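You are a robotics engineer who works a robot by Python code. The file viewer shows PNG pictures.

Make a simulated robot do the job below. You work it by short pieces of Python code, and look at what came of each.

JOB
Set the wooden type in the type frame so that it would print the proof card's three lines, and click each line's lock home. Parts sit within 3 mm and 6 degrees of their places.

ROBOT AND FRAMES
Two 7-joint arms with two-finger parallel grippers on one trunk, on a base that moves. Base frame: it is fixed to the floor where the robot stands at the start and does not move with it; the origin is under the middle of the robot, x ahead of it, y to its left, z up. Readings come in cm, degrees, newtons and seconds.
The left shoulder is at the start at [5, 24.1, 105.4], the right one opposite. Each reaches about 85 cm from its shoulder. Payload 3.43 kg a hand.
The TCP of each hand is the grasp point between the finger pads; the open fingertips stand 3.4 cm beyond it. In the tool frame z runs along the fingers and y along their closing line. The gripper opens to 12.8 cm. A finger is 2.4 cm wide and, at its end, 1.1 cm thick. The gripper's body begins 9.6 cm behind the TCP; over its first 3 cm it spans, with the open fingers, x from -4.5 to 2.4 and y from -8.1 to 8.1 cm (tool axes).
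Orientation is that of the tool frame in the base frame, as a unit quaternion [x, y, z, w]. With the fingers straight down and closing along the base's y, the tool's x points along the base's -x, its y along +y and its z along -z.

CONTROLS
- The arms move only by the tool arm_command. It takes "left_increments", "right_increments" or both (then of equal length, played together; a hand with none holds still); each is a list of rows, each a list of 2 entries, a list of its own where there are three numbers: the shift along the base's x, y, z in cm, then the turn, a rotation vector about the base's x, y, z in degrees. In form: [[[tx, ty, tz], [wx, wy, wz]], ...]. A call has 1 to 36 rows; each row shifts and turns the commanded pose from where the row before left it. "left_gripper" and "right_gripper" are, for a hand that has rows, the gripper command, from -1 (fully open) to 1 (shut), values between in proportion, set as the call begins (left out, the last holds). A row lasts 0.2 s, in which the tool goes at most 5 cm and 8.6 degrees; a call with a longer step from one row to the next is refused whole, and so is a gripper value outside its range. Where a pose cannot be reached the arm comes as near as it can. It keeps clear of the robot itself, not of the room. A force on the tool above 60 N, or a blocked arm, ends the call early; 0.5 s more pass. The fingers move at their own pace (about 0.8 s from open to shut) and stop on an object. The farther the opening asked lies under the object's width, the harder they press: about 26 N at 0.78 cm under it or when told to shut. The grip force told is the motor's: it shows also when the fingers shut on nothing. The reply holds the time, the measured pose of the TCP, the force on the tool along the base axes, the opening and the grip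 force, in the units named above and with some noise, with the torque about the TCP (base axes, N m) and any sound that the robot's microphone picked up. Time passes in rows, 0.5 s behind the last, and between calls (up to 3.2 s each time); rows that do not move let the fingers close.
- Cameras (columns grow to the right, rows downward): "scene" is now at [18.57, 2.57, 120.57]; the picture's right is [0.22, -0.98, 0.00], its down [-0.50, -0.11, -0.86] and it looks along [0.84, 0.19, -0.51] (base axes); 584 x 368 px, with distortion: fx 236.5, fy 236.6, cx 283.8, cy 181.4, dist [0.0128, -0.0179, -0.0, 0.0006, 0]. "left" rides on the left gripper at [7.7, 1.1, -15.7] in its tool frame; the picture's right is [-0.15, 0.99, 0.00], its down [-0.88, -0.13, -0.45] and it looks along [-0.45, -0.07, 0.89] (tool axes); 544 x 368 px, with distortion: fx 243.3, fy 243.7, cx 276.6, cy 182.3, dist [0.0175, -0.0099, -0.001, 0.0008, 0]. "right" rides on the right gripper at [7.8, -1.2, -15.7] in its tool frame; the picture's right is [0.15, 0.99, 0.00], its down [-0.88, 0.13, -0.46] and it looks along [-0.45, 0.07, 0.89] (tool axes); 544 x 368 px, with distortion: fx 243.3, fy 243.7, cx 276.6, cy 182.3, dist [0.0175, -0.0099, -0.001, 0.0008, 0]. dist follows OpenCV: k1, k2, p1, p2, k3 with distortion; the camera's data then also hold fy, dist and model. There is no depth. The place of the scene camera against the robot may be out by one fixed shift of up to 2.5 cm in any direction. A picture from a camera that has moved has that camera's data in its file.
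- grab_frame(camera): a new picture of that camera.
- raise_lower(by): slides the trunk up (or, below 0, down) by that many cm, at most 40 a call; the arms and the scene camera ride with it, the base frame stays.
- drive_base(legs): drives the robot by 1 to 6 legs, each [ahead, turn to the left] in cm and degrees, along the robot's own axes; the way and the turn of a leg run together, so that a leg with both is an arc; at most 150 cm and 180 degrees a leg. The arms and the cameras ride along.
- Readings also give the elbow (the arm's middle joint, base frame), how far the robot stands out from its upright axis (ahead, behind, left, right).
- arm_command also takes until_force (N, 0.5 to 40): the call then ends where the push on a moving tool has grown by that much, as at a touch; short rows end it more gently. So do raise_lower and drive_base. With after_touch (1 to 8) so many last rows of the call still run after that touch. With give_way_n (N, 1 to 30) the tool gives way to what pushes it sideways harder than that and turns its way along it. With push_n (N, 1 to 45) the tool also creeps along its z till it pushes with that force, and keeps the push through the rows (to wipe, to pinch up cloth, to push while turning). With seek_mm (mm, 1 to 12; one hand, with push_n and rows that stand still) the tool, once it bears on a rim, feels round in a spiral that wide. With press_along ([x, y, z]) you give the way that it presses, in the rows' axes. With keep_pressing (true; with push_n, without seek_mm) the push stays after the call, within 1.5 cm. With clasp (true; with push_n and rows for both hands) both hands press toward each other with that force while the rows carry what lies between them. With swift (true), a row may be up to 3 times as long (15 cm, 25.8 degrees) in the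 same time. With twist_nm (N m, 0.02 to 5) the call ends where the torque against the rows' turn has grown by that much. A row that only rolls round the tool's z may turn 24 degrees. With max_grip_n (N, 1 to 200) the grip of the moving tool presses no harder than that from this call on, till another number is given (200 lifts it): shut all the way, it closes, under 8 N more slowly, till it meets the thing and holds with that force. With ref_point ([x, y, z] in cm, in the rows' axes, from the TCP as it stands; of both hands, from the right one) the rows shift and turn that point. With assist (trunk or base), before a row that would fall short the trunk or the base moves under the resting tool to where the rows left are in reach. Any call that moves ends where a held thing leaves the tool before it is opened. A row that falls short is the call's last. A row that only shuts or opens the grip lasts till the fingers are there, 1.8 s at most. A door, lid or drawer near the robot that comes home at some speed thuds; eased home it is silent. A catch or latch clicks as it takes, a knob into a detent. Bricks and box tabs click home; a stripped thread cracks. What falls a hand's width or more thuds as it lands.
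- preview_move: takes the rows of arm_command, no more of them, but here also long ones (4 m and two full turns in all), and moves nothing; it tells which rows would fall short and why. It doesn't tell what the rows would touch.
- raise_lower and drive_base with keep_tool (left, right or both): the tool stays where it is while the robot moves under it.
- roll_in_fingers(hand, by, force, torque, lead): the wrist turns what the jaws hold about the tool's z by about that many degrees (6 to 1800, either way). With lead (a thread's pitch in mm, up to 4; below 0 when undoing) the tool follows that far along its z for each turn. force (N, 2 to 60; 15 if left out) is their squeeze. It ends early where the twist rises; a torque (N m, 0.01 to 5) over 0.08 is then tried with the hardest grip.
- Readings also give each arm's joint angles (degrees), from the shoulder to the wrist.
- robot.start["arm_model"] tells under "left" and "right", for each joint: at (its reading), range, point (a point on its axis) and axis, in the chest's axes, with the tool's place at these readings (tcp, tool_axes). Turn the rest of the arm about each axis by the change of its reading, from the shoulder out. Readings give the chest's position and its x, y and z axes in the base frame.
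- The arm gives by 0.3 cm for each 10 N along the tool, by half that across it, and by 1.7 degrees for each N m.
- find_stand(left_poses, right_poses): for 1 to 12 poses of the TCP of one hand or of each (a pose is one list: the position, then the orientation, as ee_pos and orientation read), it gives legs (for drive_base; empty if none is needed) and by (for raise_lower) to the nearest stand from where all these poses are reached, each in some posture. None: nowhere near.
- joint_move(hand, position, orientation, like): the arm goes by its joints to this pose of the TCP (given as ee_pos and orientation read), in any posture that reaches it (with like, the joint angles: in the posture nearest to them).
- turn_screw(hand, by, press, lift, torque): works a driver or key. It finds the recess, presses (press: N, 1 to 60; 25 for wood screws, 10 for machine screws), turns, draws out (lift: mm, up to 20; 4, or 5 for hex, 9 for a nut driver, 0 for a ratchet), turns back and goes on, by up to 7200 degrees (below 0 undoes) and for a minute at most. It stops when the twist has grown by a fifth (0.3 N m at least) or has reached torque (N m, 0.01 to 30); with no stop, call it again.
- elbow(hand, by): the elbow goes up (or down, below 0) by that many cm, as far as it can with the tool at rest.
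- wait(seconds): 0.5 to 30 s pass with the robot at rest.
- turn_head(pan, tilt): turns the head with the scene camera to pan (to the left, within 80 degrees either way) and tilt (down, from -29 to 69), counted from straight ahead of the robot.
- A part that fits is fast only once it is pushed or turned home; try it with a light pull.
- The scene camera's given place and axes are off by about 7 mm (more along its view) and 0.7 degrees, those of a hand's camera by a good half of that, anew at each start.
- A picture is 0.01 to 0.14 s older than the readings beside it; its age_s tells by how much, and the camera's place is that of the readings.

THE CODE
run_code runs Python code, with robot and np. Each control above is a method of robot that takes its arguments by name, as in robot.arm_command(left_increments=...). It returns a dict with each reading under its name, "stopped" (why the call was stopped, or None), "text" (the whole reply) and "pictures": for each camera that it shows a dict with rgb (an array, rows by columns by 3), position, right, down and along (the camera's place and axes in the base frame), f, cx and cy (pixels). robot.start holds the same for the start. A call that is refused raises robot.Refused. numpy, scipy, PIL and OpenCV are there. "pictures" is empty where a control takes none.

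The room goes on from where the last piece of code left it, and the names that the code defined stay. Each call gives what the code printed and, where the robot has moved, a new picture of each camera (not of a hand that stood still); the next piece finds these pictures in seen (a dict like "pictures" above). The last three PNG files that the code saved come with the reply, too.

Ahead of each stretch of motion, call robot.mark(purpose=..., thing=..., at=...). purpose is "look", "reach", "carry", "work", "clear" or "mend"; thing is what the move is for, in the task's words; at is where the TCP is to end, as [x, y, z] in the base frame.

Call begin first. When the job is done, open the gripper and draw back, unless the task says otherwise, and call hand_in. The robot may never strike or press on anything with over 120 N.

Request:
begin()

```text
The code runs in /workdir/runs/start0.
time_s: 0.0
left_ee_pos: [49.43, 24.02, 100.02]
left_orientation: [-0.001, 1.0, -0.001, 0.0]
left_force: [1.0, 0.4, 0.7]
left_torque: [0.03, 0.02, -0.01]
left_finger_gap: 12.8
left_grasp_force: 0.1
left_joint angles: [114.5, 41.0, -93.5, 83.9, -72.6, 104.4, -135.4]
left_elbow: [27.24, 42.86, 115.67]
right_ee_pos: [39.0, -20.48, 104.29]
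right_orientation: [0.0, 1.0, 0.0, 0.0]
right_force: [0.8, 0.7, -0.7]
right_torque: [-0.02, 0.02, 0.01]
right_finger_gap: 12.82
right_grasp_force: 0.0
right_joint angles: [111.5, 44.4, -74.2, 103.4, -65.9, 115.2, -113.3]
right_elbow: [26.71, -44.34, 114.56]
trunk travel left (down, up): [-22.5, 17.6]
robot x, y, heading: [-0.15, -0.15, 0.1]
stands out: [54.3, 28.0, 49.4, 51.2]
chest position: [0.02, -0.01, 105.42]
chest axes: [[1.0, 0.0, 0.0], [0.0, 1.0, 0.0], [0.0, 0.0, 1.0]]
head pan, tilt: [12.5, 30.9]
at 0 s; pictures: scene, right, left
```

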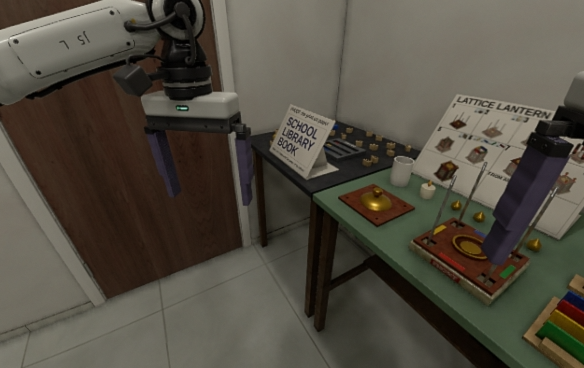

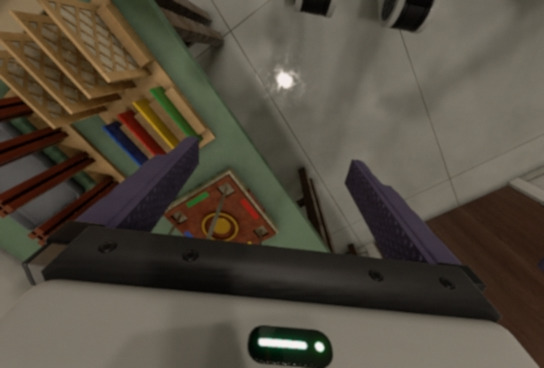

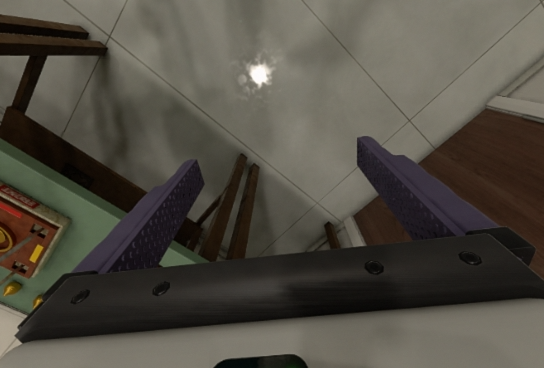

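```python
from PIL import Image
import cv2, json
print(robot.start.keys())
for k,v in robot.start.items():
    if k not in ('pictures','text'): print(k, v)
p=robot.start['pictures']['scene']
print({k:v for k,v in p.items() if k!='rgb'})
im=Image.fromarray(p['rgb'])
im.crop((230,80,450,220)).resize((1320,840),Image.LANCZOS).save('a.png')
im.resize((1460,920),Image.LANCZOS).save('b.png')
```

```text
dict_keys(['stopped', 'text', 'time_s', 'left_ee_pos', 'left_orientation', 'left_force', 'left_torque', 'left_finger_gap', 'left_grasp_force', 'left_joint angles', 'left_elbow', 'right_ee_pos', 'right_orientation', 'right_force', 'right_torque', 'right_finger_gap', 'right_grasp_force', 'right_joint angles', 'right_elbow', 'trunk travel left (down, up)', 'robot x, y, heading', 'stands out', 'chest position', 'chest axes', 'head pan, tilt', 'pictures', 'arm_model'])
stopped None
time_s 0.0
left_ee_pos [49.43, 24.02, 100.02]
left_orientation [-0.001, 1.0, -0.001, 0.0]
left_force [1.0, 0.4, 0.7]
left_torque [0.03, 0.02, -0.01]
left_finger_gap 12.8
left_grasp_force 0.1
left_joint angles [114.5, 41.0, -93.5, 83.9, -72.6, 104.4, -135.4]
left_elbow [27.24, 42.86, 115.67]
right_ee_pos [39.0, -20.48, 104.29]
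right_orientation [0.0, 1.0, 0.0, 0.0]
right_force [0.8, 0.7, -0.7]
right_torque [-0.02, 0.02, 0.01]
right_finger_gap 12.82
right_grasp_force 0.0
right_joint angles [111.5, 44.4, -74.2, 103.4, -65.9, 115.2, -113.3]
right_elbow [26.71, -44.34, 114.56]
trunk travel left (down, up) [-22.5, 17.6]
robot x, y, heading [-0.15, -0.15, 0.1]
stands out [54.3, 28.0, 49.4, 51.2]
chest position [0.02, -0.01, 105.42]
chest axes [[1.0, 0.0, 0.0], [0.0, 1.0, 0.0], [0.0, 0.0, 1.0]]
head pan, tilt [12.5, 30.9]
arm_model {'left': {'at': [114.53, 41.04, -93.52, 83.93, -72.6, 104.35, -135.36], 'range': [[-66.0, 170.0], [-23.0, 147.0], [-147.0, 147.0], [2.0, 144.0], [-164.0, 164.0], [-115.0, 115.0], [-172.0, 172.0]], 'point': [[5.0, 17.68, 0.0], [5.0, 24.12, 0.0], [11.38, 30.22, 2.91], [27.52, 42.96, 10.14], [35.38, 37.91, 13.1], [49.47, 24.05, 18.16], [49.47, 24.05, 12.66]], 'axis': [[0.0, -1.0, 0.0], [-0.4151, 0.0, 0.9098], [-0.6862, -0.6566, -0.3131], [0.3777, 0.0463, -0.9248], [-0.6908, 0.6791, -0.2481], [0.7013, 0.7129, -0.0013], [0.0007, 0.0012, 1.0]], 'slides': [False, False, False, False, False, False, False], 'tcp': [49.45, 24.03, -5.44], 'tool_axes': [[-1.0, -0.0019, 0.0007], [-0.0019, 1.0, -0.0012], [-0.0007, -0.0012, -1.0]]}, 'right': {'at': [111.46, 44.42, -74.21, 103.43, -65.86, 115.16, -113.33], 'range': [[-66.0, 170.0], [-23.0, 147.0], [-147.0, 147.0], [2.0, 144.0], [-164.0, 164.0], [-115.0, 115.0], [-172.0, 172.0]], 'point': [[5.0, -17.67, 0.0], [5.0, -24.11, 0.0], [11.18, -30.62, 2.43], [26.66, -44.44, 9.1], [31.64, -37.5, 13.92], [38.95, -20.55, 22.6], [38.95, -20.55, 17.1]], 'axis': [[0.0, -1.0, 0.0], [0.3658, 0.0, -0.9307], [0.6647, -0.6999, 0.2612], [-0.5292, -0.1944, 0.8259], [0.3585, 0.8311, 0.4253], [-0.9182, 0.396, 0.0], [0.0, 0.0001, -1.0]], 'slides': [False, False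, False, False, False, False, False], 'tcp': [38.95, -20.55, -1.0], 'tool_axes': [[-1.0, 0.0, 0.0], [0.0, 1.0, 0.0001], [0.0, 0.0001, -1.0]]}}
{'position': array([ 18.57,   2.57, 120.57]), 'right': array([ 0.2165, -0.9763,  0.    ]), 'down': array([-0.5012, -0.1111, -0.8582]), 'along': array([ 0.8378,  0.1858, -0.5134]), 'f': 236.5, 'cx': 283.8, 'cy': 181.4, 'fy': 236.6, 'dist': array([ 0.0128, -0.0179, -0.    ,  0.0006,  0.    ]), 'model': 'radial', 'age_s': 0.111}
at 0 s; pictures: a.png, b.png
```

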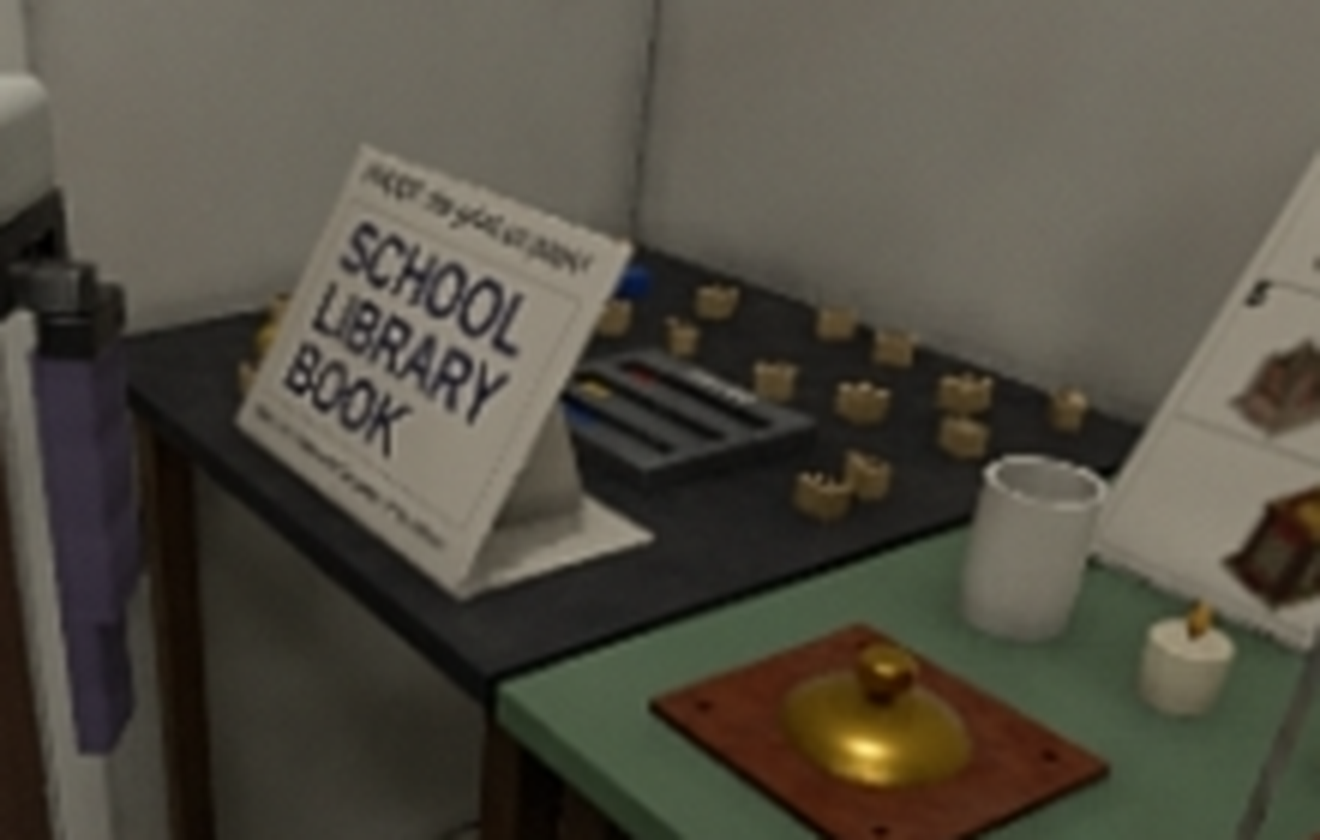

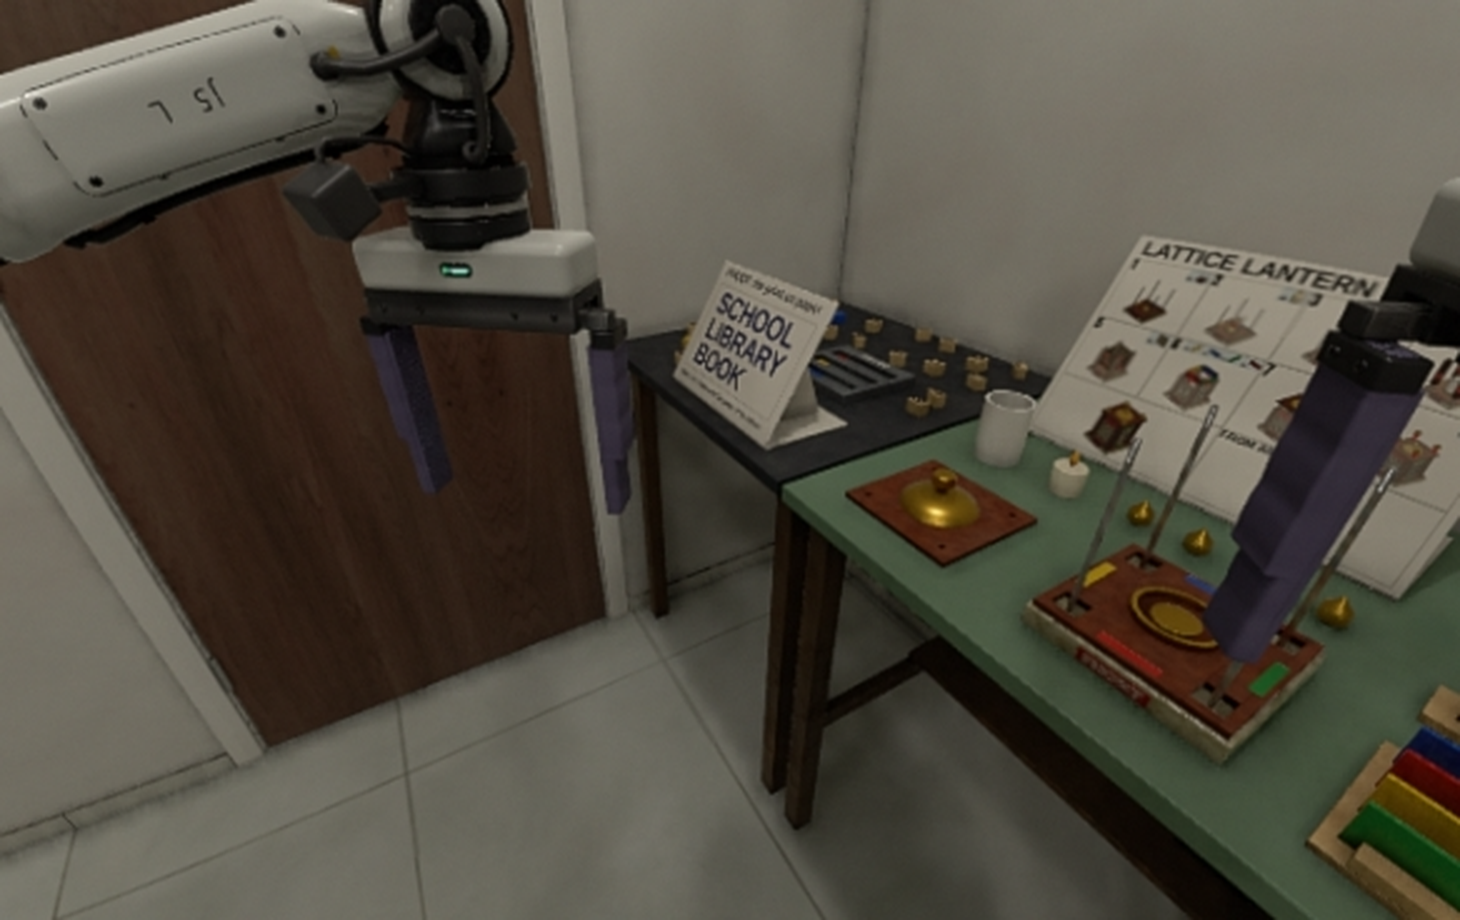

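```python
def K_of(p): return np.array([[p['f'],0,p['cx']],[0,p.get('fy',p['f']),p['cy']],[0,0,1.]])
def Rc(p): 
    R=np.array([p['right'],p['down'],p['along']],float).T
    U,S,Vt=np.linalg.svd(R); return U@Vt
def ray(p,u,v):
    x=cv2.undistortPoints(np.array([[[u,v]]],float),K_of(p),np.array(p['dist'],float))[0,0]
    d=Rc(p)@np.array([x[0],x[1],1.]); return d/np.linalg.norm(d)
def onz(p,u,v,z):
    d=ray(p,u,v); o=np.array(p['position'],float); return o+d*(z-o[2])/d[2]
def proj(p,P):
    P=np.atleast_2d(np.array(P,float)); X=(P-np.array(p['position']))@Rc(p)
    uv,_=cv2.projectPoints(X,np.zeros(3),np.zeros(3),K_of(p),np.array(p['dist'],float)); return uv[:,0,:]
np.set_printoptions(precision=2,suppress=True,linewidth=150)
p=robot.start['pictures']['scene']; S0=p
s=2.5
for n,(u,v) in dict(leg_dark_near=(773,793),leg_green=(797,829),leg_dark_far=(660,617),door_r=(608,618),door_l=(265,750),wall_l=(0,858),skirt=(700,585),skirt2=(768,556),tile1=(407,772),tile2=(665,660),tile3=(820,915),tile4=(425,915)).items():
    print(n,onz(p,u/s,v/s,0))
for z in (70,72,74,75,76,78,80):
    print(z,[onz(p,u/s,v/s,z)[:2] for (u,v) in [(780,483),(628,342),(845,303),(1045,378),(1300,905)]])
```

```text
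leg_dark_near [87.45  4.7   0.  ]
leg_green [81.58 -0.68  0.  ]
leg_dark_far [128.03  40.62   0.  ]
door_r [124.64  54.28   0.  ]
door_l [ 72.52 113.14  -0.  ]
wall_l [ 39.7  145.75   0.  ]
skirt [142.38  32.85   0.  ]
skirt2 [159.25  15.33   0.  ]
tile1 [75.14 79.9  -0.  ]
tile2 [114.53  35.29   0.  ]
tile3 [68.29 -5.86  0.  ]
tile4 [53.3  60.62  0.  ]
70 [array([94.82,  8.38]), array([148.33,  51.64]), array([192.29,   0.98]), array([146.7, -41.5]), array([ 46.97, -35.9 ])]
72 [array([91.81,  8.15]), array([143.2,  49.7]), array([185.42,   1.04]), array([141.63, -39.76]), array([ 45.85, -34.37])]
74 [array([88.79,  7.92]), array([138.07,  47.76]), array([178.55,   1.1 ]), array([136.56, -38.01]), array([ 44.73, -32.85])]
75 [array([87.28,  7.81]), array([135.5 ,  46.79]), array([175.12,   1.13]), array([134.03, -37.14]), array([ 44.17, -32.09])]
76 [array([85.78,  7.69]), array([132.94,  45.82]), array([171.68,   1.17]), array([131.5 , -36.27]), array([ 43.6 , -31.33])]
78 [array([82.76,  7.46]), array([127.8 ,  43.88]), array([164.81,   1.23]), array([126.43, -34.53]), array([ 42.48, -29.81])]
80 [array([79.74,  7.23]), array([122.67,  41.94]), array([157.94,   1.29]), array([121.36, -32.78]), array([ 41.36, -28.29])]
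at 0 s; pictures: none, as the robot has not moved
```

```python
A0=np.radians(41.5)
U=np.array([np.cos(A0),np.sin(A0),0]); W=np.array([np.sin(A0),-np.cos(A0),0])
def wu(P): P=np.array(P); return np.array([P@W,P@U,P[2]])
def c(x,y): return (230+x/6,80+y/6)
pts=dict(tbl_nr=(490,680),tbl_fl=(125,340),tbl_back=(635,245),tbl_br=(1140,425),card_bl=(238,425),card_br=(462,598),card_foot=(652,538),frame1=(645,490),frame2=(815,440),
 t1=(822,510),t2=(868,490),t3=(965,450),t4=(1068,425),t5=(965,408),t6=(862,415),t7=(775,392),t8=(893,360),t9=(838,335),t10=(717,313),t11=(680,350),t12=(612,330),blue=(635,292),tl=(252,385))
for z in (75,77,79):
  print(z)
  for n,q in pts.items(): print('  ',n,wu(onz(p,*c(*q),z)))
```

```text
75
   tbl_nr [51.84 70.53 75.  ]
   tbl_fl [ 54.64 132.78  75.  ]
   tbl_back [114.48 133.23  75.  ]
   tbl_br [117.85  75.59  75.  ]
   card_bl [ 55.2  110.43  75.  ]
   card_br [55.64 79.09 75.  ]
   card_foot [71.45 79.53 75.  ]
   frame1 [75.88 85.54 75.  ]
   frame2 [93.19 85.99 75.  ]
   t1 [84.69 76.99 75.  ]
   t2 [89.98 77.7  75.  ]
   t3 [101.82  79.06  75.  ]
   t4 [112.86  78.36  75.  ]
   t5 [108.57  84.69  75.  ]
   t6 [100.14  87.73  75.  ]
   t7 [97.53 94.75 75.  ]
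   t8 [111.91  95.16  75.  ]
   t9 [112.47 102.09  75.  ]
   t10 [106.96 112.09  75.  ]
   t11 [ 97.22 106.19  75.  ]
   t12 [ 95.21 113.26  75.  ]
   blue [104.17 120.79  75.  ]
   tl [ 59.94 117.43  75.  ]
77
   tbl_nr [50.02 68.12 77.  ]
   tbl_fl [ 52.7  127.64  77.  ]
   tbl_back [109.92 128.07  77.  ]
   tbl_br [113.14  72.95  77.  ]
   card_bl [ 53.23 106.27  77.  ]
   card_br [53.65 76.3  77.  ]
   card_foot [68.77 76.73 77.  ]
   frame1 [73.   82.47 77.  ]
   frame2 [89.55 82.9  77.  ]
   t1 [81.43 74.29 77.  ]
   t2 [86.49 74.97 77.  ]
   t3 [97.8  76.27 77.  ]
   t4 [108.37  75.6   77.  ]
   t5 [104.26  81.66  77.  ]
   t6 [96.2  84.57 77.  ]
   t7 [93.71 91.27 77.  ]
   t8 [107.45  91.67  77.  ]
   t9 [107.99  98.3   77.  ]
   t10 [102.73 107.86  77.  ]
   t11 [ 93.41 102.22  77.  ]
   t12 [ 91.49 108.98  77.  ]
   blue [100.06 116.17  77.  ]
   tl [ 57.77 112.96  77.  ]
79
   tbl_nr [48.2  65.71 79.  ]
   tbl_fl [ 50.76 122.5   79.  ]
   tbl_back [105.35 122.91  79.  ]
   tbl_br [108.42  70.32  79.  ]
   card_bl [ 51.26 102.11  79.  ]
   card_br [51.66 73.52 79.  ]
   card_foot [66.09 73.92 79.  ]
   frame1 [70.13 79.4  79.  ]
   frame2 [85.92 79.81 79.  ]
   t1 [78.16 71.6  79.  ]
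   t2 [83.   72.25 79.  ]
   t3 [93.79 73.49 79.  ]
   t4 [103.87  72.85  79.  ]
   t5 [99.95 78.63 79.  ]
   t6 [92.26 81.4  79.  ]
   t7 [89.88 87.8  79.  ]
   t8 [103.    88.18  79.  ]
   t9 [103.51  94.5   79.  ]
   t10 [ 98.49 103.62  79.  ]
   t11 [89.6  98.24 79.  ]
   t12 [ 87.77 104.69  79.  ]
   blue [ 95.94 111.56  79.  ]
   tl [ 55.59 108.5   79.  ]
at 0 s; pictures: none, as the robot has not moved
```

```python
pr=robot.start['pictures']['right']; pl=robot.start['pictures']['left']
for q in [(300,8),(333,15),(385,22),(412,32),(432,5)]:
    print(q,onz(pr,*q,0),onz(pr,*q,5))
for q in [(222,40),(222,33),(305,168),(330,250),(355,245)]:
    print('legs',q,wu(onz(pr,*q,0)))
for q in [(105,47),(88,33),(243,155),(255,166),(330,223),(490,100)]:
    print('legs L',q,wu(onz(pl,*q,0)))
Image.fromarray(pr['rgb']).resize((1360,920),Image.LANCZOS).save('a.png')
Image.fromarray(pl['rgb']).resize((1360,920),Image.LANCZOS).save('b.png')
from scipy.spatial.transform import Rotation as Rot
def base(w,u,z): return w*W+u*U+np.array([0,0,z])
Rdown=Rot.from_quat([0,1,0,0])
qd=(Rot.from_euler('z',-48.5,degrees=True)*Rdown).as_quat()
for hand in ('left','right'):
    poses=[list(base(w,u,80))+list(qd) for (w,u) in [(108,76),(108,98),(103,108),(81,74),(80,95),(58,113)]]
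    try:
        r=robot.find_stand(**{hand+'_poses':poses}); print(hand,r)
    except Exception as e: print(hand,e)
```

```text
(300, 8) [ 12.62 -14.96   0.  ] [ 13.4  -15.24   5.  ]
(333, 15) [12.98 -1.21  0.  ] [13.74 -2.06  5.  ]
(385, 22) [12.26 20.57  0.  ] [13.05 18.81  5.  ]
(412, 32) [14.02 32.94  0.  ] [14.73 30.66  5.  ]
(432, 5) [ 4.1  37.19  0.  ] [ 5.23 34.74  5.  ]
legs (222, 40) [52.94 -9.02  0.  ]
legs (222, 33) [ 51.35 -10.99   0.  ]
legs (305, 168) [53.   61.54  0.  ]
legs (330, 250) [ 68.43 120.23   0.  ]
legs (355, 245) [ 53.19 125.15  -0.  ]
legs L (105, 47) [52.23 -8.73  0.  ]
legs L (88, 33) [ 51.88 -15.98   0.  ]
legs L (243, 155) [53.43 63.12  0.  ]
legs L (255, 166) [54.28 71.45  0.  ]
legs L (330, 223) [ 54.57 127.04   0.  ]
legs L (490, 100) [-39.58 132.76   0.  ]
left {'stopped': None, 'text': 'legs: None\nby: None', 'legs': None, 'by': None, 'pictures': {}}
right {'stopped': None, 'text': 'legs: None\nby: None', 'legs': None, 'by': None, 'pictures': {}}
at 0 s; pictures: scene, a.png, b.png
```

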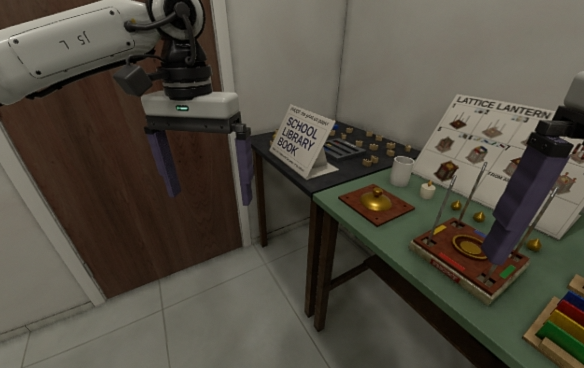

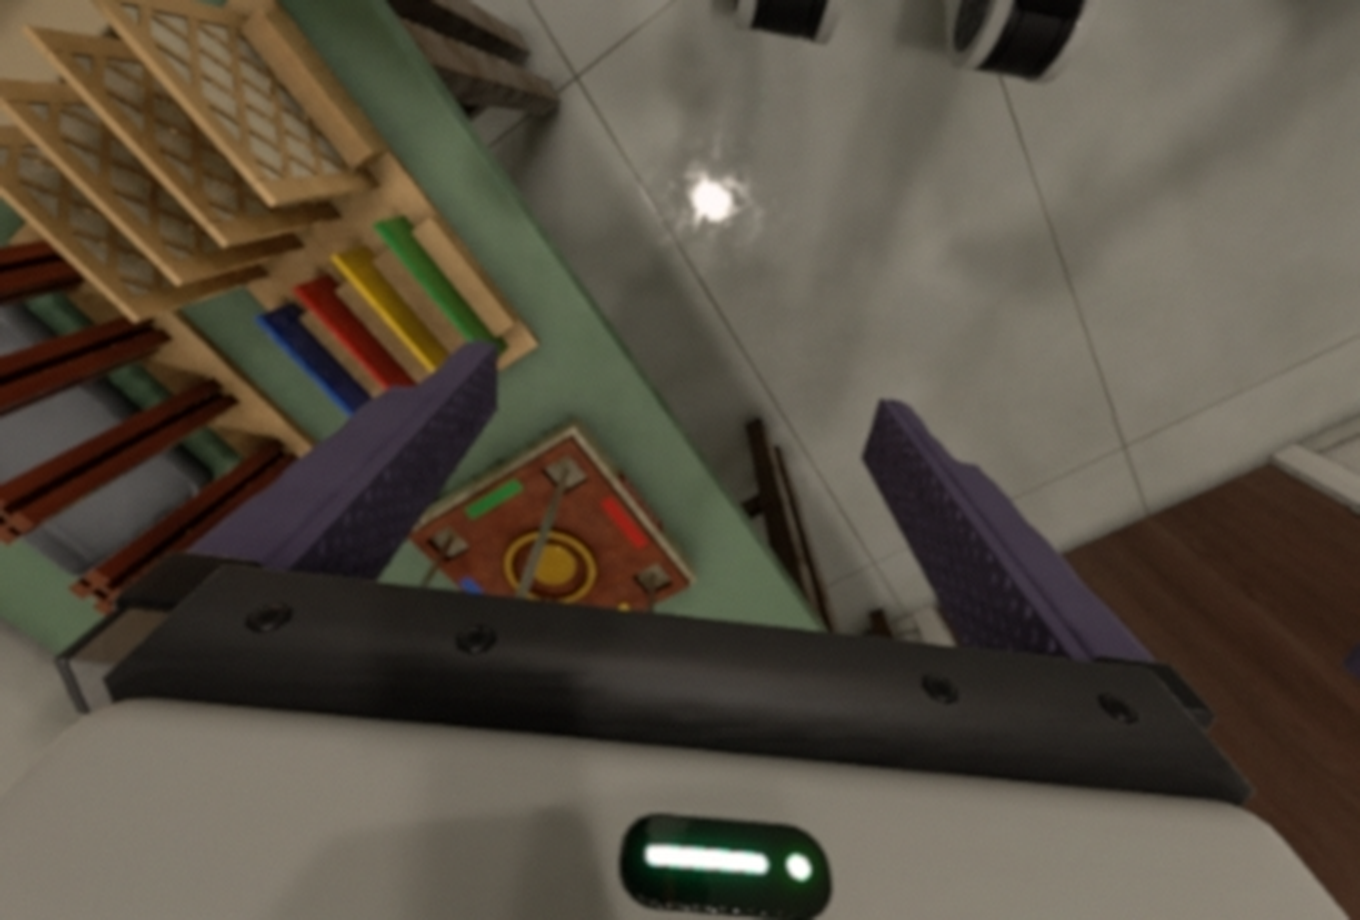

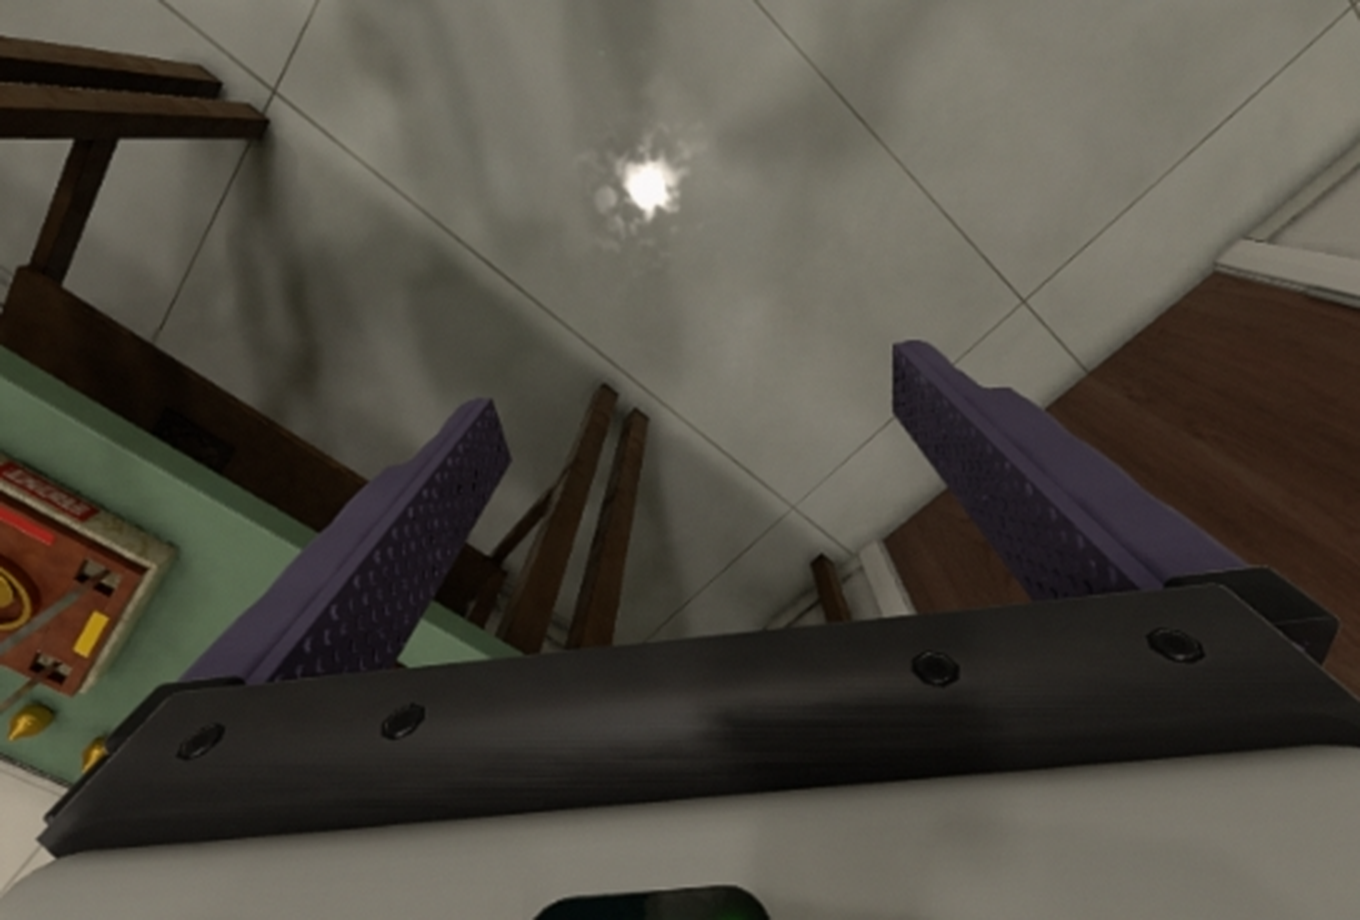

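```python
def stand_after(legs,x=-0.15,y=-0.15,h=0.1):
    for d,t in legs:
        if abs(t)<1e-6: x+=d*np.cos(np.radians(h)); y+=d*np.sin(np.radians(h))
        else:
            r=d/np.radians(t); x+=r*(np.sin(np.radians(h+t))-np.sin(np.radians(h))); y+=-r*(np.cos(np.radians(h+t))-np.cos(np.radians(h)))
        h+=t
    return x,y,h
for hand in ('left','right'):
  for (w,u) in [(108,76),(108,98),(103,108),(100,116),(81,74),(80,95),(58,113)]:
    r=robot.find_stand(**{hand+'_poses':[list(base(w,u,80))+list(qd)]})
    if r['legs'] is not None:
        x,y,h=stand_after(r['legs']); print(hand,(w,u),r['legs'],r['by'],wu([x,y,0]),h+48.5)
    else: print(hand,(w,u),None)
```

```text
left (108, 76) None
left (108, 98) None
left (103, 108) [[0.0, 26.6], [100.62, 0.0], [0.0, -116.6]] 0.0 [25.72 97.07  0.  ] -41.39999999999999
left (100, 116) [[0.0, 26.6], [100.62, 0.0], [0.0, -116.6]] 0.0 [25.72 97.07  0.  ] -41.39999999999999
left (81, 74) [[45.0, 0.0], [0.0, -60.0]] 0.0 [29.77 33.54  0.  ] -11.399999999999999
left (80, 95) [[0.0, 24.0], [73.87, 0.0], [0.0, -84.0]] 0.0 [22.1  70.28  0.  ] -11.399999999999999
left (58, 113) [[0.0, 24.0], [73.87, 0.0], [0.0, -39.0]] 0.0 [22.1  70.28  0.  ] 33.6
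right (108, 76) None
right (108, 98) [[0.0, 26.6], [100.62, 0.0], [0.0, 3.4]] 0.0 [25.72 97.07  0.  ] 78.6
right (103, 108) [[0.0, 26.6], [100.62, 0.0], [0.0, 3.4]] 0.0 [25.72 97.07  0.  ] 78.6
right (100, 116) [[0.0, 26.6], [100.62, 0.0], [0.0, 3.4]] 0.0 [25.72 97.07  0.  ] 78.6
right (81, 74) [[0.0, 15.9], [54.6, 0.0], [0.0, -0.9]] 0.0 [23.52 49.07  0.  ] 63.6
right (80, 95) [[0.0, 26.6], [83.85, 0.0], [0.0, -26.6]] 0.0 [21.43 80.86  0.  ] 48.6
right (58, 113) [[0.0, 26.6], [83.85, 0.0], [0.0, -26.6]] 0.0 [21.43 80.86  0.  ] 48.6
at 0 s; pictures: scene
```

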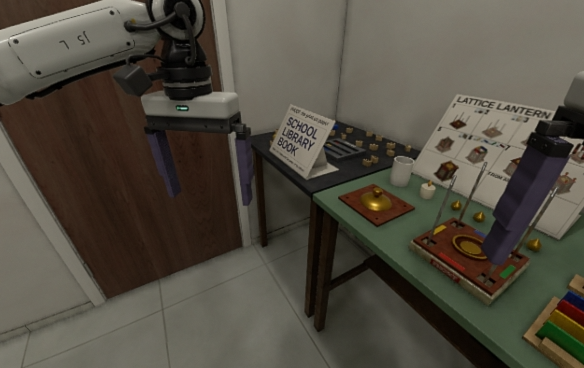

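```python
def show(r,keys=('stopped','left_ee_pos','right_ee_pos','right_orientation','right_elbow','left_elbow','robot x, y, heading','stands out','chest position','head pan, tilt','trunk travel left (down, up)')):
    for k in keys:
        if k in r: print(k,r[k])
x,y,h=stand_after([[8,27],[49,0]]); print(wu([x,y,0]),h+48.5)
tcp=np.array([x,y,0])+Rot.from_euler('z',h,degrees=True).apply([39,-20.5,114.3])
robot.mark(purpose="reach",thing="the wooden type on its table",at=[float(v) for v in tcp])
r=robot.raise_lower(by=10); print(r['stopped'])
r=robot.drive_base(legs=[[8,27],[49,0]]); print(r['text'])
r=robot.turn_head(pan=-48,tilt=42); show(r)
R1=r
```

```text
[15.91 54.25  0.  ] 75.6
None
time_s: 5.9
left_ee_pos: [85.71, 67.41, 109.85]
left_orientation: [-0.229, 0.973, -0.001, -0.002]
left_force: [0.9, -0.1, 0.1]
left_torque: [-0.03, 0.05, -0.03]
left_finger_gap: 12.8
left_grasp_force: 0.0
left_joint angles: [114.5, 41.0, -93.5, 83.9, -72.6, 104.4, -135.4]
left_elbow: [57.53, 74.12, 125.37]
right_ee_pos: [96.09, 22.8, 114.28]
right_orientation: [-0.228, 0.974, 0.0, -0.001]
right_force: [0.2, 0.5, -0.2]
right_torque: [-0.02, 0.02, -0.01]
right_finger_gap: 12.82
right_grasp_force: 0.1
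right_joint angles: [111.4, 44.4, -74.2, 103.3, -65.8, 115.2, -113.4]
right_elbow: [95.68, -4.37, 124.29]
trunk travel left (down, up): [-32.5, 7.6]
robot x, y, heading: [51.92, 23.62, 26.5]
stands out: [54.5, 28.0, 49.4, 51.2]
chest position: [52.12, 23.95, 115.4]
chest axes: [[0.8956, 0.4448, -0.0015], [-0.4448, 0.8956, 0.0], [0.0013, 0.0007, 1.0]]
head pan, tilt: [12.5, 30.9]
stopped None
left_ee_pos [85.74, 67.46, 109.94]
right_ee_pos [96.08, 22.76, 114.39]
right_orientation [-0.229, 0.973, 0.0, -0.001]
right_elbow [95.68, -4.37, 124.29]
left_elbow [57.61, 74.45, 125.39]
robot x, y, heading [51.91, 23.62, 26.5]
stands out [54.3, 28.0, 49.4, 51.2]
chest position [51.99, 23.87, 115.42]
head pan, tilt [-48.0, 42.0]
trunk travel left (down, up) [-32.5, 7.6]
at 8 s; pictures: scene, right, left
```

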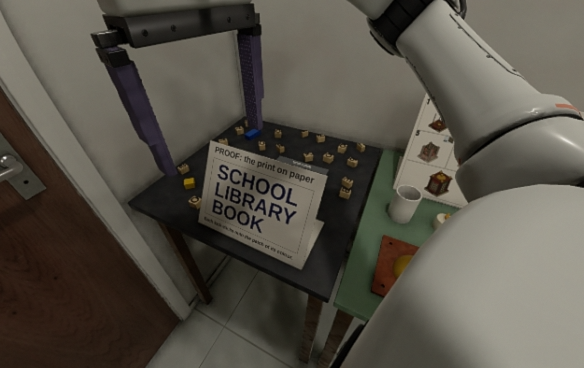

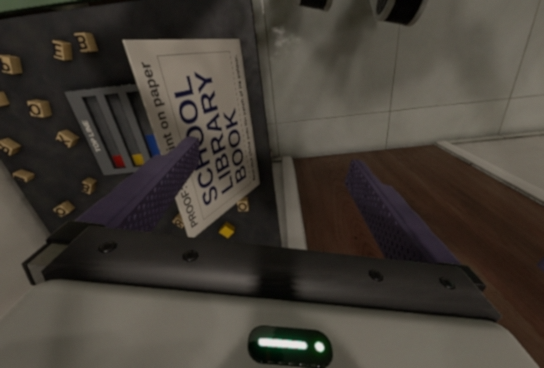

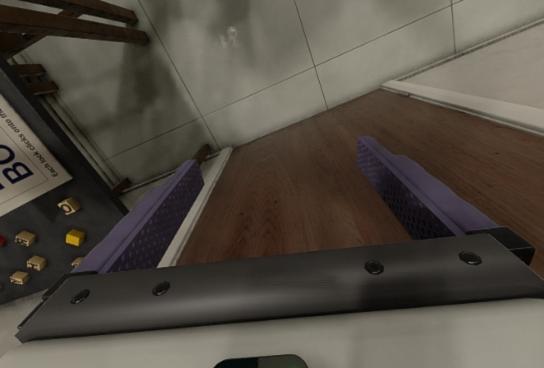

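```python
V1=dict(seen)
def crop(p,box,s,name,rot=0,gain=1.0,grid=0):
    a=np.clip(p['rgb'].astype(float)*gain,0,255).astype(np.uint8)
    im=Image.fromarray(a).crop(box); im=im.resize((int(im.width*s),int(im.height*s)),Image.BICUBIC)
    if rot: im=im.rotate(rot,expand=True)
    im.save(name)
def avg(cam,n=6):
    fs=[robot.grab_frame(camera=cam) for _ in range(n)]
    fs=[f['pictures'][cam] if 'pictures' in f else f for f in fs]
    p=dict(fs[-1]); p['rgb']=np.mean([f['rgb'].astype(float) for f in fs],0)
    for k in ('position','right','down','along'): p[k]=np.mean([f[k] for f in fs],0)
    return p
V1={c_:avg(c_) for c_ in ('scene','left','right')}
crop(V1['scene'],(110,100,410,320),5,'a.png',gain=1.4)
crop(V1['right'],(0,0,300,260),5,'b.png',gain=1.4)
crop(V1['left'],(0,60,200,320),5,'c.png',gain=1.4)
for k in V1: print(k,{kk:v for kk,v in V1[k].items() if kk!='rgb'})
```

```text
scene {'position': array([ 68.34,  23.03, 128.36]), 'right': array([-0.37, -0.93,  0.  ]), 'down': array([-0.62,  0.25, -0.74]), 'along': array([ 0.69, -0.27, -0.67]), 'f': 236.5, 'cx': 283.8, 'cy': 181.4, 'fy': 236.6, 'dist': array([ 0.01, -0.02, -0.  ,  0.  ,  0.  ]), 'model': 'radial', 'age_s': 0.122}
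left {'position': array([ 78.2 ,  65.12, 125.76]), 'right': array([-0.31,  0.95, -0.  ]), 'down': array([0.85, 0.28, 0.46]), 'along': array([ 0.43,  0.14, -0.89]), 'f': 243.3, 'cx': 276.6, 'cy': 182.3, 'fy': 243.7, 'dist': array([ 0.02, -0.01, -0.  ,  0.  ,  0.  ]), 'model': 'radial', 'age_s': 0.107}
right {'position': array([ 89.61,  18.53, 130.06]), 'right': array([-0.57,  0.82,  0.  ]), 'down': array([0.73, 0.51, 0.46]), 'along': array([ 0.37,  0.26, -0.89]), 'f': 243.3, 'cx': 276.6, 'cy': 182.3, 'fy': 243.7, 'dist': array([ 0.02, -0.01, -0.  ,  0.  ,  0.  ]), 'model': 'radial', 'age_s': 0.127}
at 8 s; pictures: a.png, b.png, c.png
```

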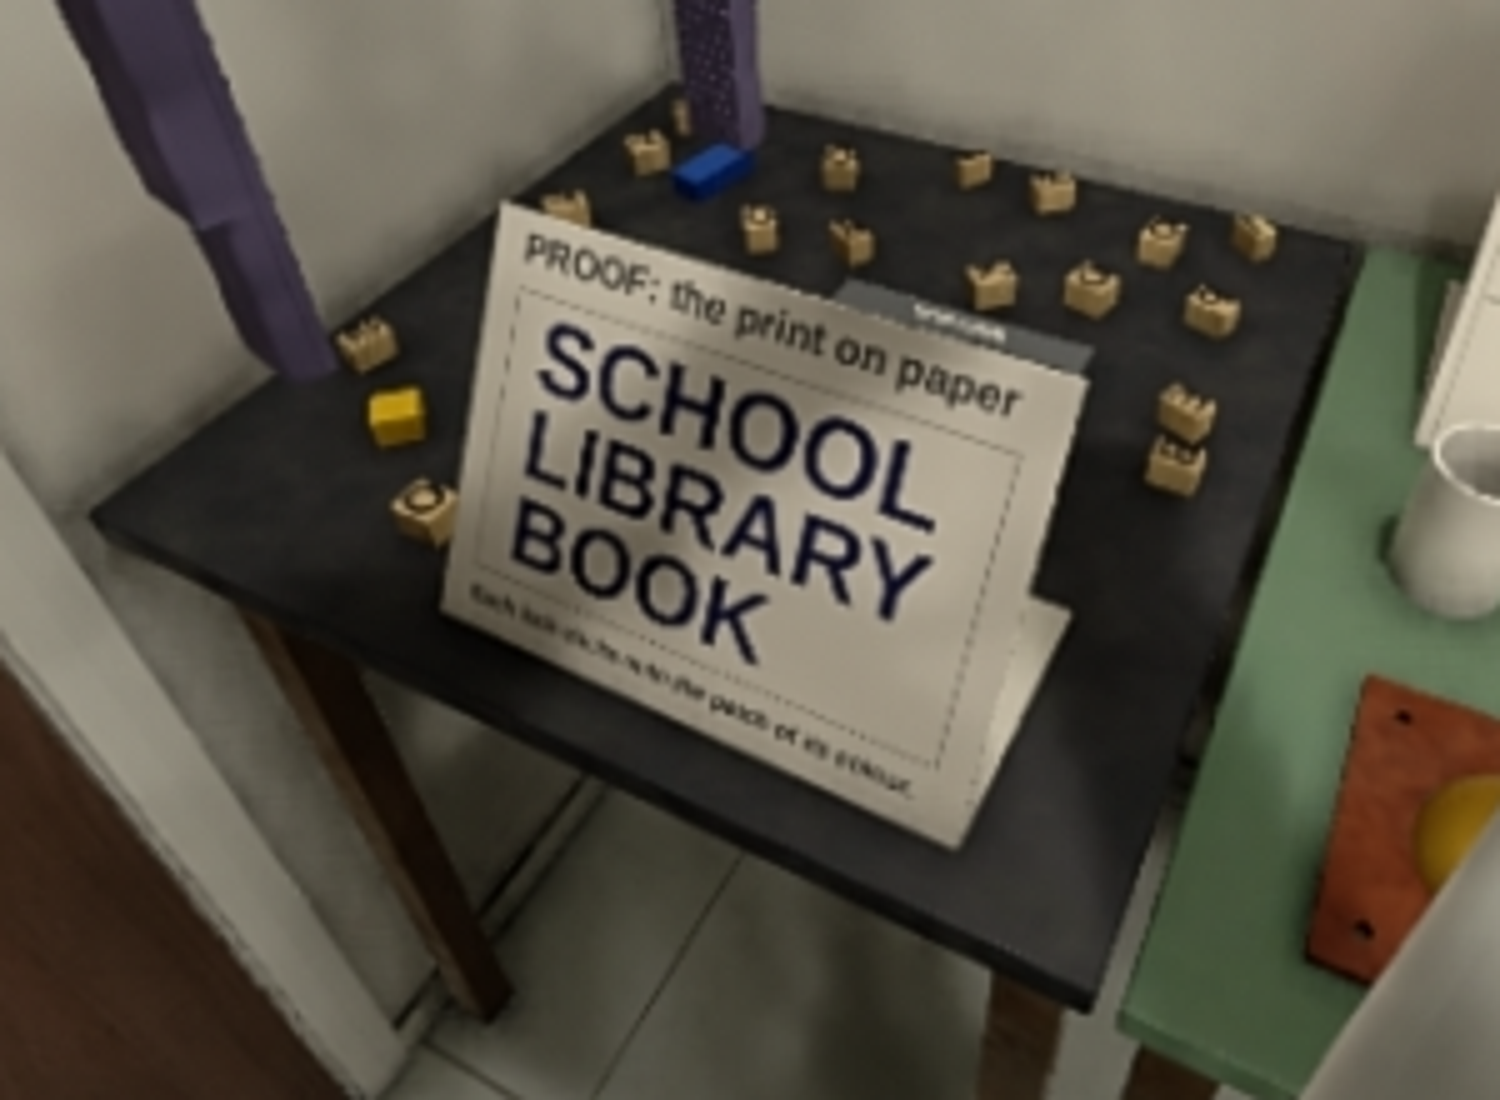

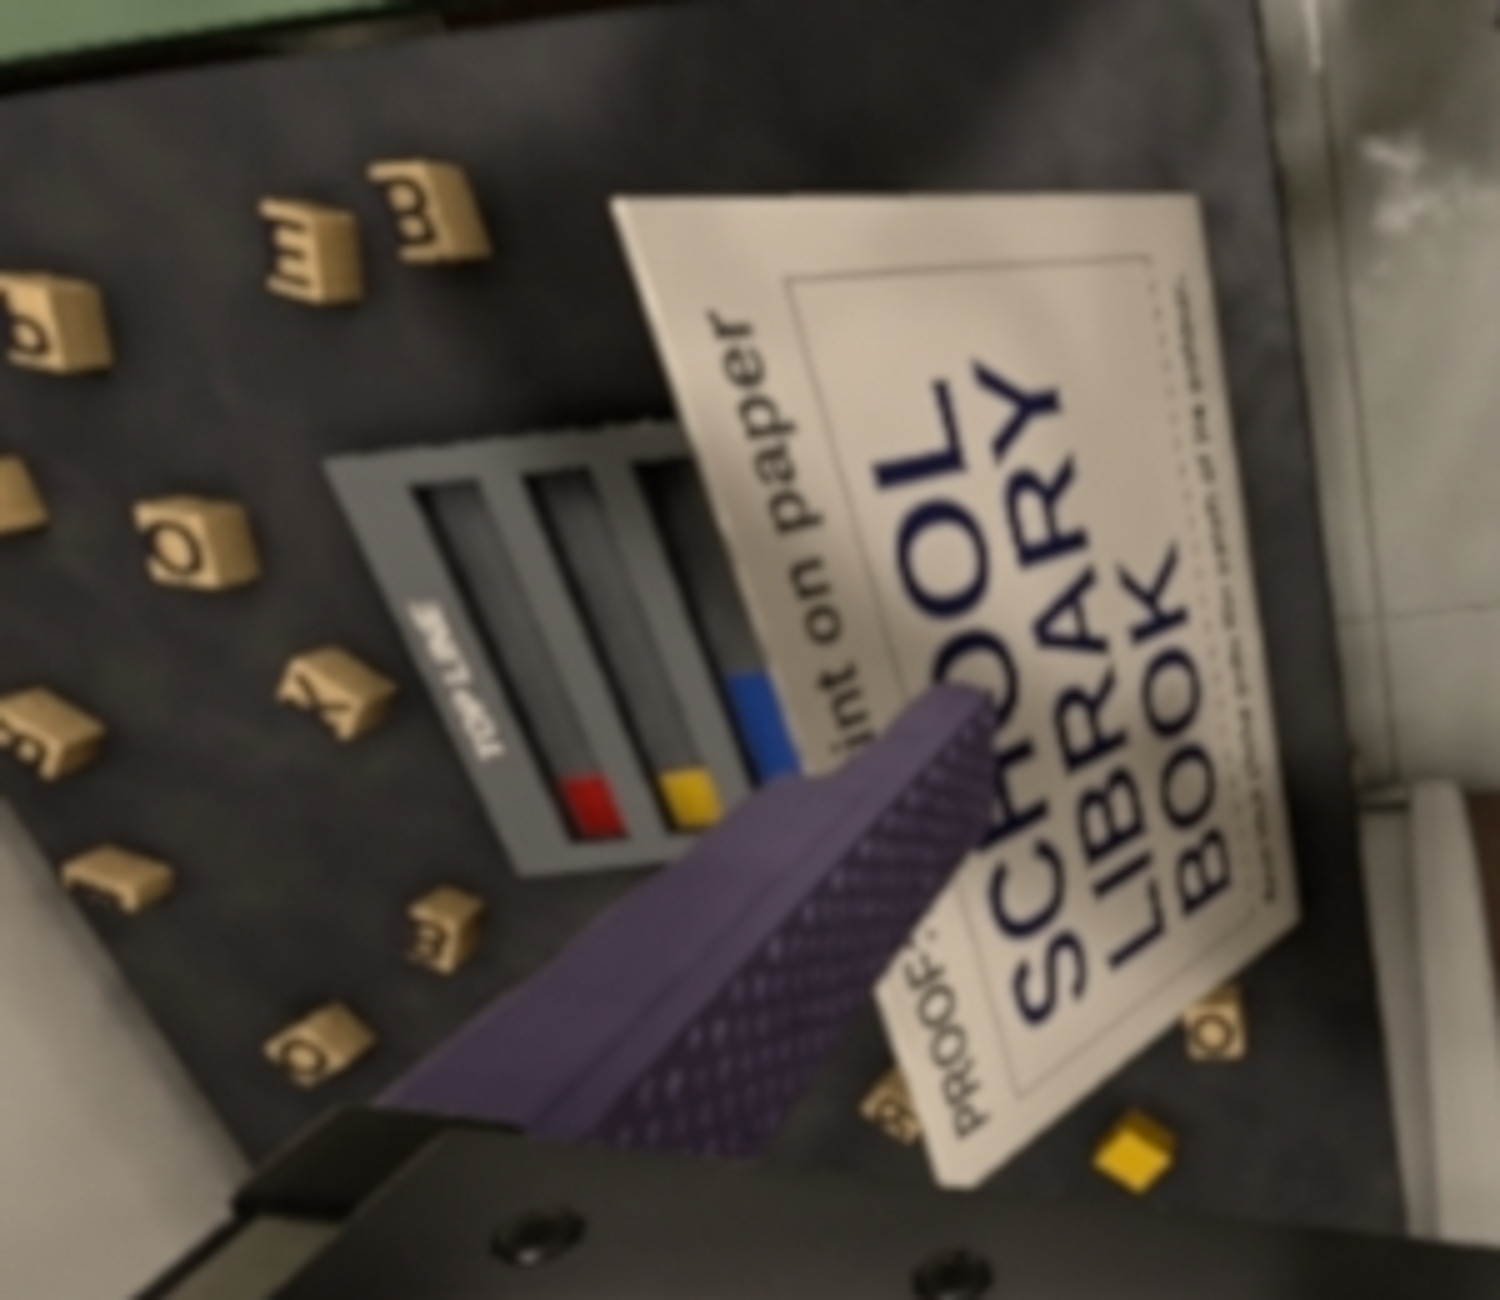

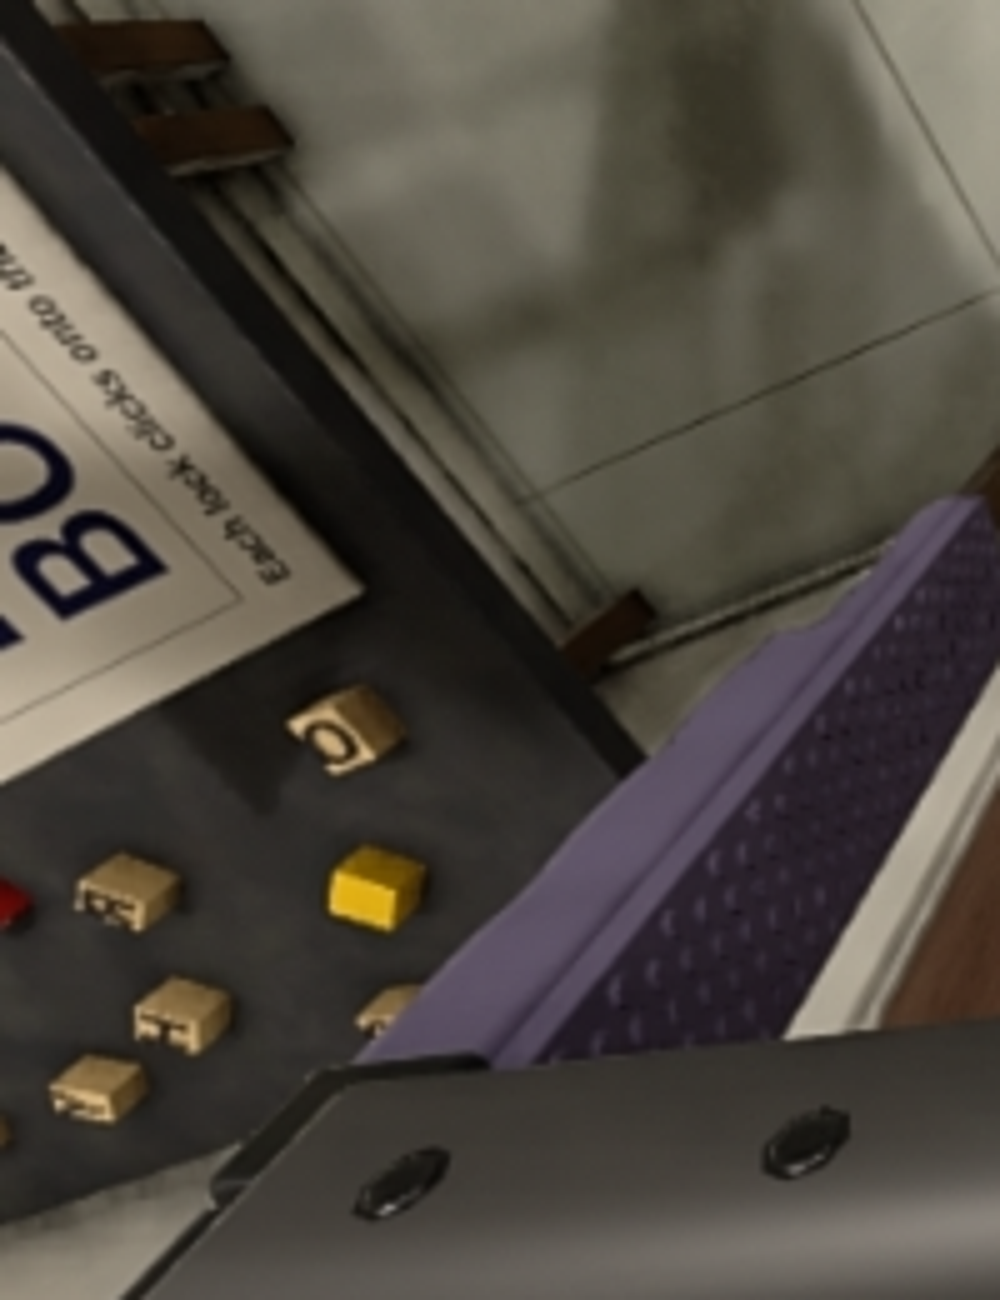

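```python
def tri(obs):
    A=np.zeros((3,3)); b=np.zeros(3); L=[]
    for p,(u,v) in obs:
        d=ray(p,u,v); o=np.array(p['position'],float); M=np.eye(3)-np.outer(d,d); A+=M; b+=M@o; L.append((M,o))
    X=np.linalg.solve(A,b); return X,[round(float(np.linalg.norm(M@(X-o))),2) for M,o in L]
s0=lambda x,y:(S0,(230+x/6-.5,80+y/6-.5))
s1=lambda x,y:(V1['scene'],(110+x/5-.5,100+y/5-.5))
r1=lambda x,y:(V1['right'],(x/5-.5,y/5-.5))
l1=lambda x,y:(V1['left'],(x/5-.5,60+y/5-.5))
T=dict(card_bl=[s0(238,425),s1(440,610),r1(1300,918),l1(365,592)],card_bl2=[r1(1300,918),l1(365,592)],
card_br=[s0(462,598),s1(955,850),r1(1197,195)],card_tr=[s0(632,243),s1(1085,380),r1(612,198)],card_tl=[s0(362,147),s1(502,203)],
yellow=[s1(397,403),r1(1133,1160),l1(368,900)],yellow2=[r1(1133,1160),l1(368,900)],O1=[s1(424,495),r1(1213,1035),l1(328,742)],O1b=[r1(1213,1035),l1(328,742)],
frame_br=[s0(815,422),s1(1095,348),r1(325,460)],frame_bl=[s1(848,280),r1(522,877)],
tbl_nr=[s0(490,680),s1(1090,995)],tbl_fl=[s0(125,340),s1(92,515)],tbl_bl=[s0(635,245),s1(672,85)])
for k,v in T.items():
    X,e=tri(v); print(k,wu(X),e)
for z in (75,76,77):
    print(z,[wu(onz(*((o[0],)+o[1]),z))[:2] for o in (s1(1090,995),s1(92,515),s1(672,85),s1(1357,243))])
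print('skirt back',[wu(onz(*((o[0],)+o[1]),0))[:2] for o in (l1(300,200),l1(600,580),l1(290,140),l1(650,615),l1(230,55),l1(700,650),l1(880,570))])
print('wall line',[wu(onz(*((o[0],)+o[1]),76))[:2] for o in (r1(10,800),r1(250,1160),l1(10,1220),l1(230,1145),r1(0,100),r1(440,20))])
print('handle',wu(tri([(V1['scene'],(8,170))])[0]) if False else [wu(np.array(V1['scene']['position'])+ray(V1['scene'],8,170)*t) for t in (50,60,65,70)])
```

```text
card_bl [ 52.94 105.48  77.87] [0.38, 0.43, 0.27, 0.34]
card_bl2 [ 52.69 105.46  78.48] [0.11, 0.11]
card_br [52.53 75.23 78.19] [0.14, 0.58, 0.66]
card_tr [62.96 75.29 97.89] [0.22, 0.55, 0.36]
card_tl [ 63.11 104.49  97.41] [0.56, 0.56]
yellow [ 63.55 117.89  79.49] [0.35, 0.3, 0.37]
yellow2 [ 63.24 117.87  79.85] [0.25, 0.25]
O1 [ 57.82 110.24  80.15] [0.36, 0.29, 0.24]
O1b [ 57.53 110.26  80.5 ] [0.13, 0.13]
frame_br [86.44 80.48 80.53] [0.43, 0.47, 0.1]
frame_bl [87.49 98.51 79.64] [0.09, 0.09]
tbl_nr [49.76 67.61 77.71] [0.3, 0.3]
tbl_fl [ 50.84 127.54  77.65] [1.47, 1.47]
tbl_bl [110.35 128.97  77.09] [0.1, 0.1]
75 [array([51.24, 67.57]), array([ 50.64, 131.43]), array([113.88, 131.56]), array([115.94,  67.65])]
76 [array([50.81, 67.55]), array([ 50.21, 130.21]), array([112.27, 130.34]), array([114.29,  67.62])]
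77 [array([50.37, 67.53]), array([ 49.79, 128.99]), array([110.66, 129.12]), array([112.64,  67.6 ])]
skirt back [array([109.04,  76.5 ]), array([109.6 , 121.32]), array([105.67,  71.93]), array([107.29, 127.19]), array([105.11,  64.03]), array([104.92, 133.25]), array([ 79.57, 132.87])]
wall line [array([112.89,  93.31]), array([112.94, 114.77]), array([108.33, 130.06]), array([ 89.97, 130.4 ]), array([96.03, 67.19]), array([78.44, 66.99])]
handle [array([ 32.99, 111.84, 108.  ]), array([ 33.98, 120.92, 103.93]), array([ 34.48, 125.46, 101.89]), array([ 34.97, 130.  ,  99.86])]
at 8 s; pictures: none, as the robot has not moved
```

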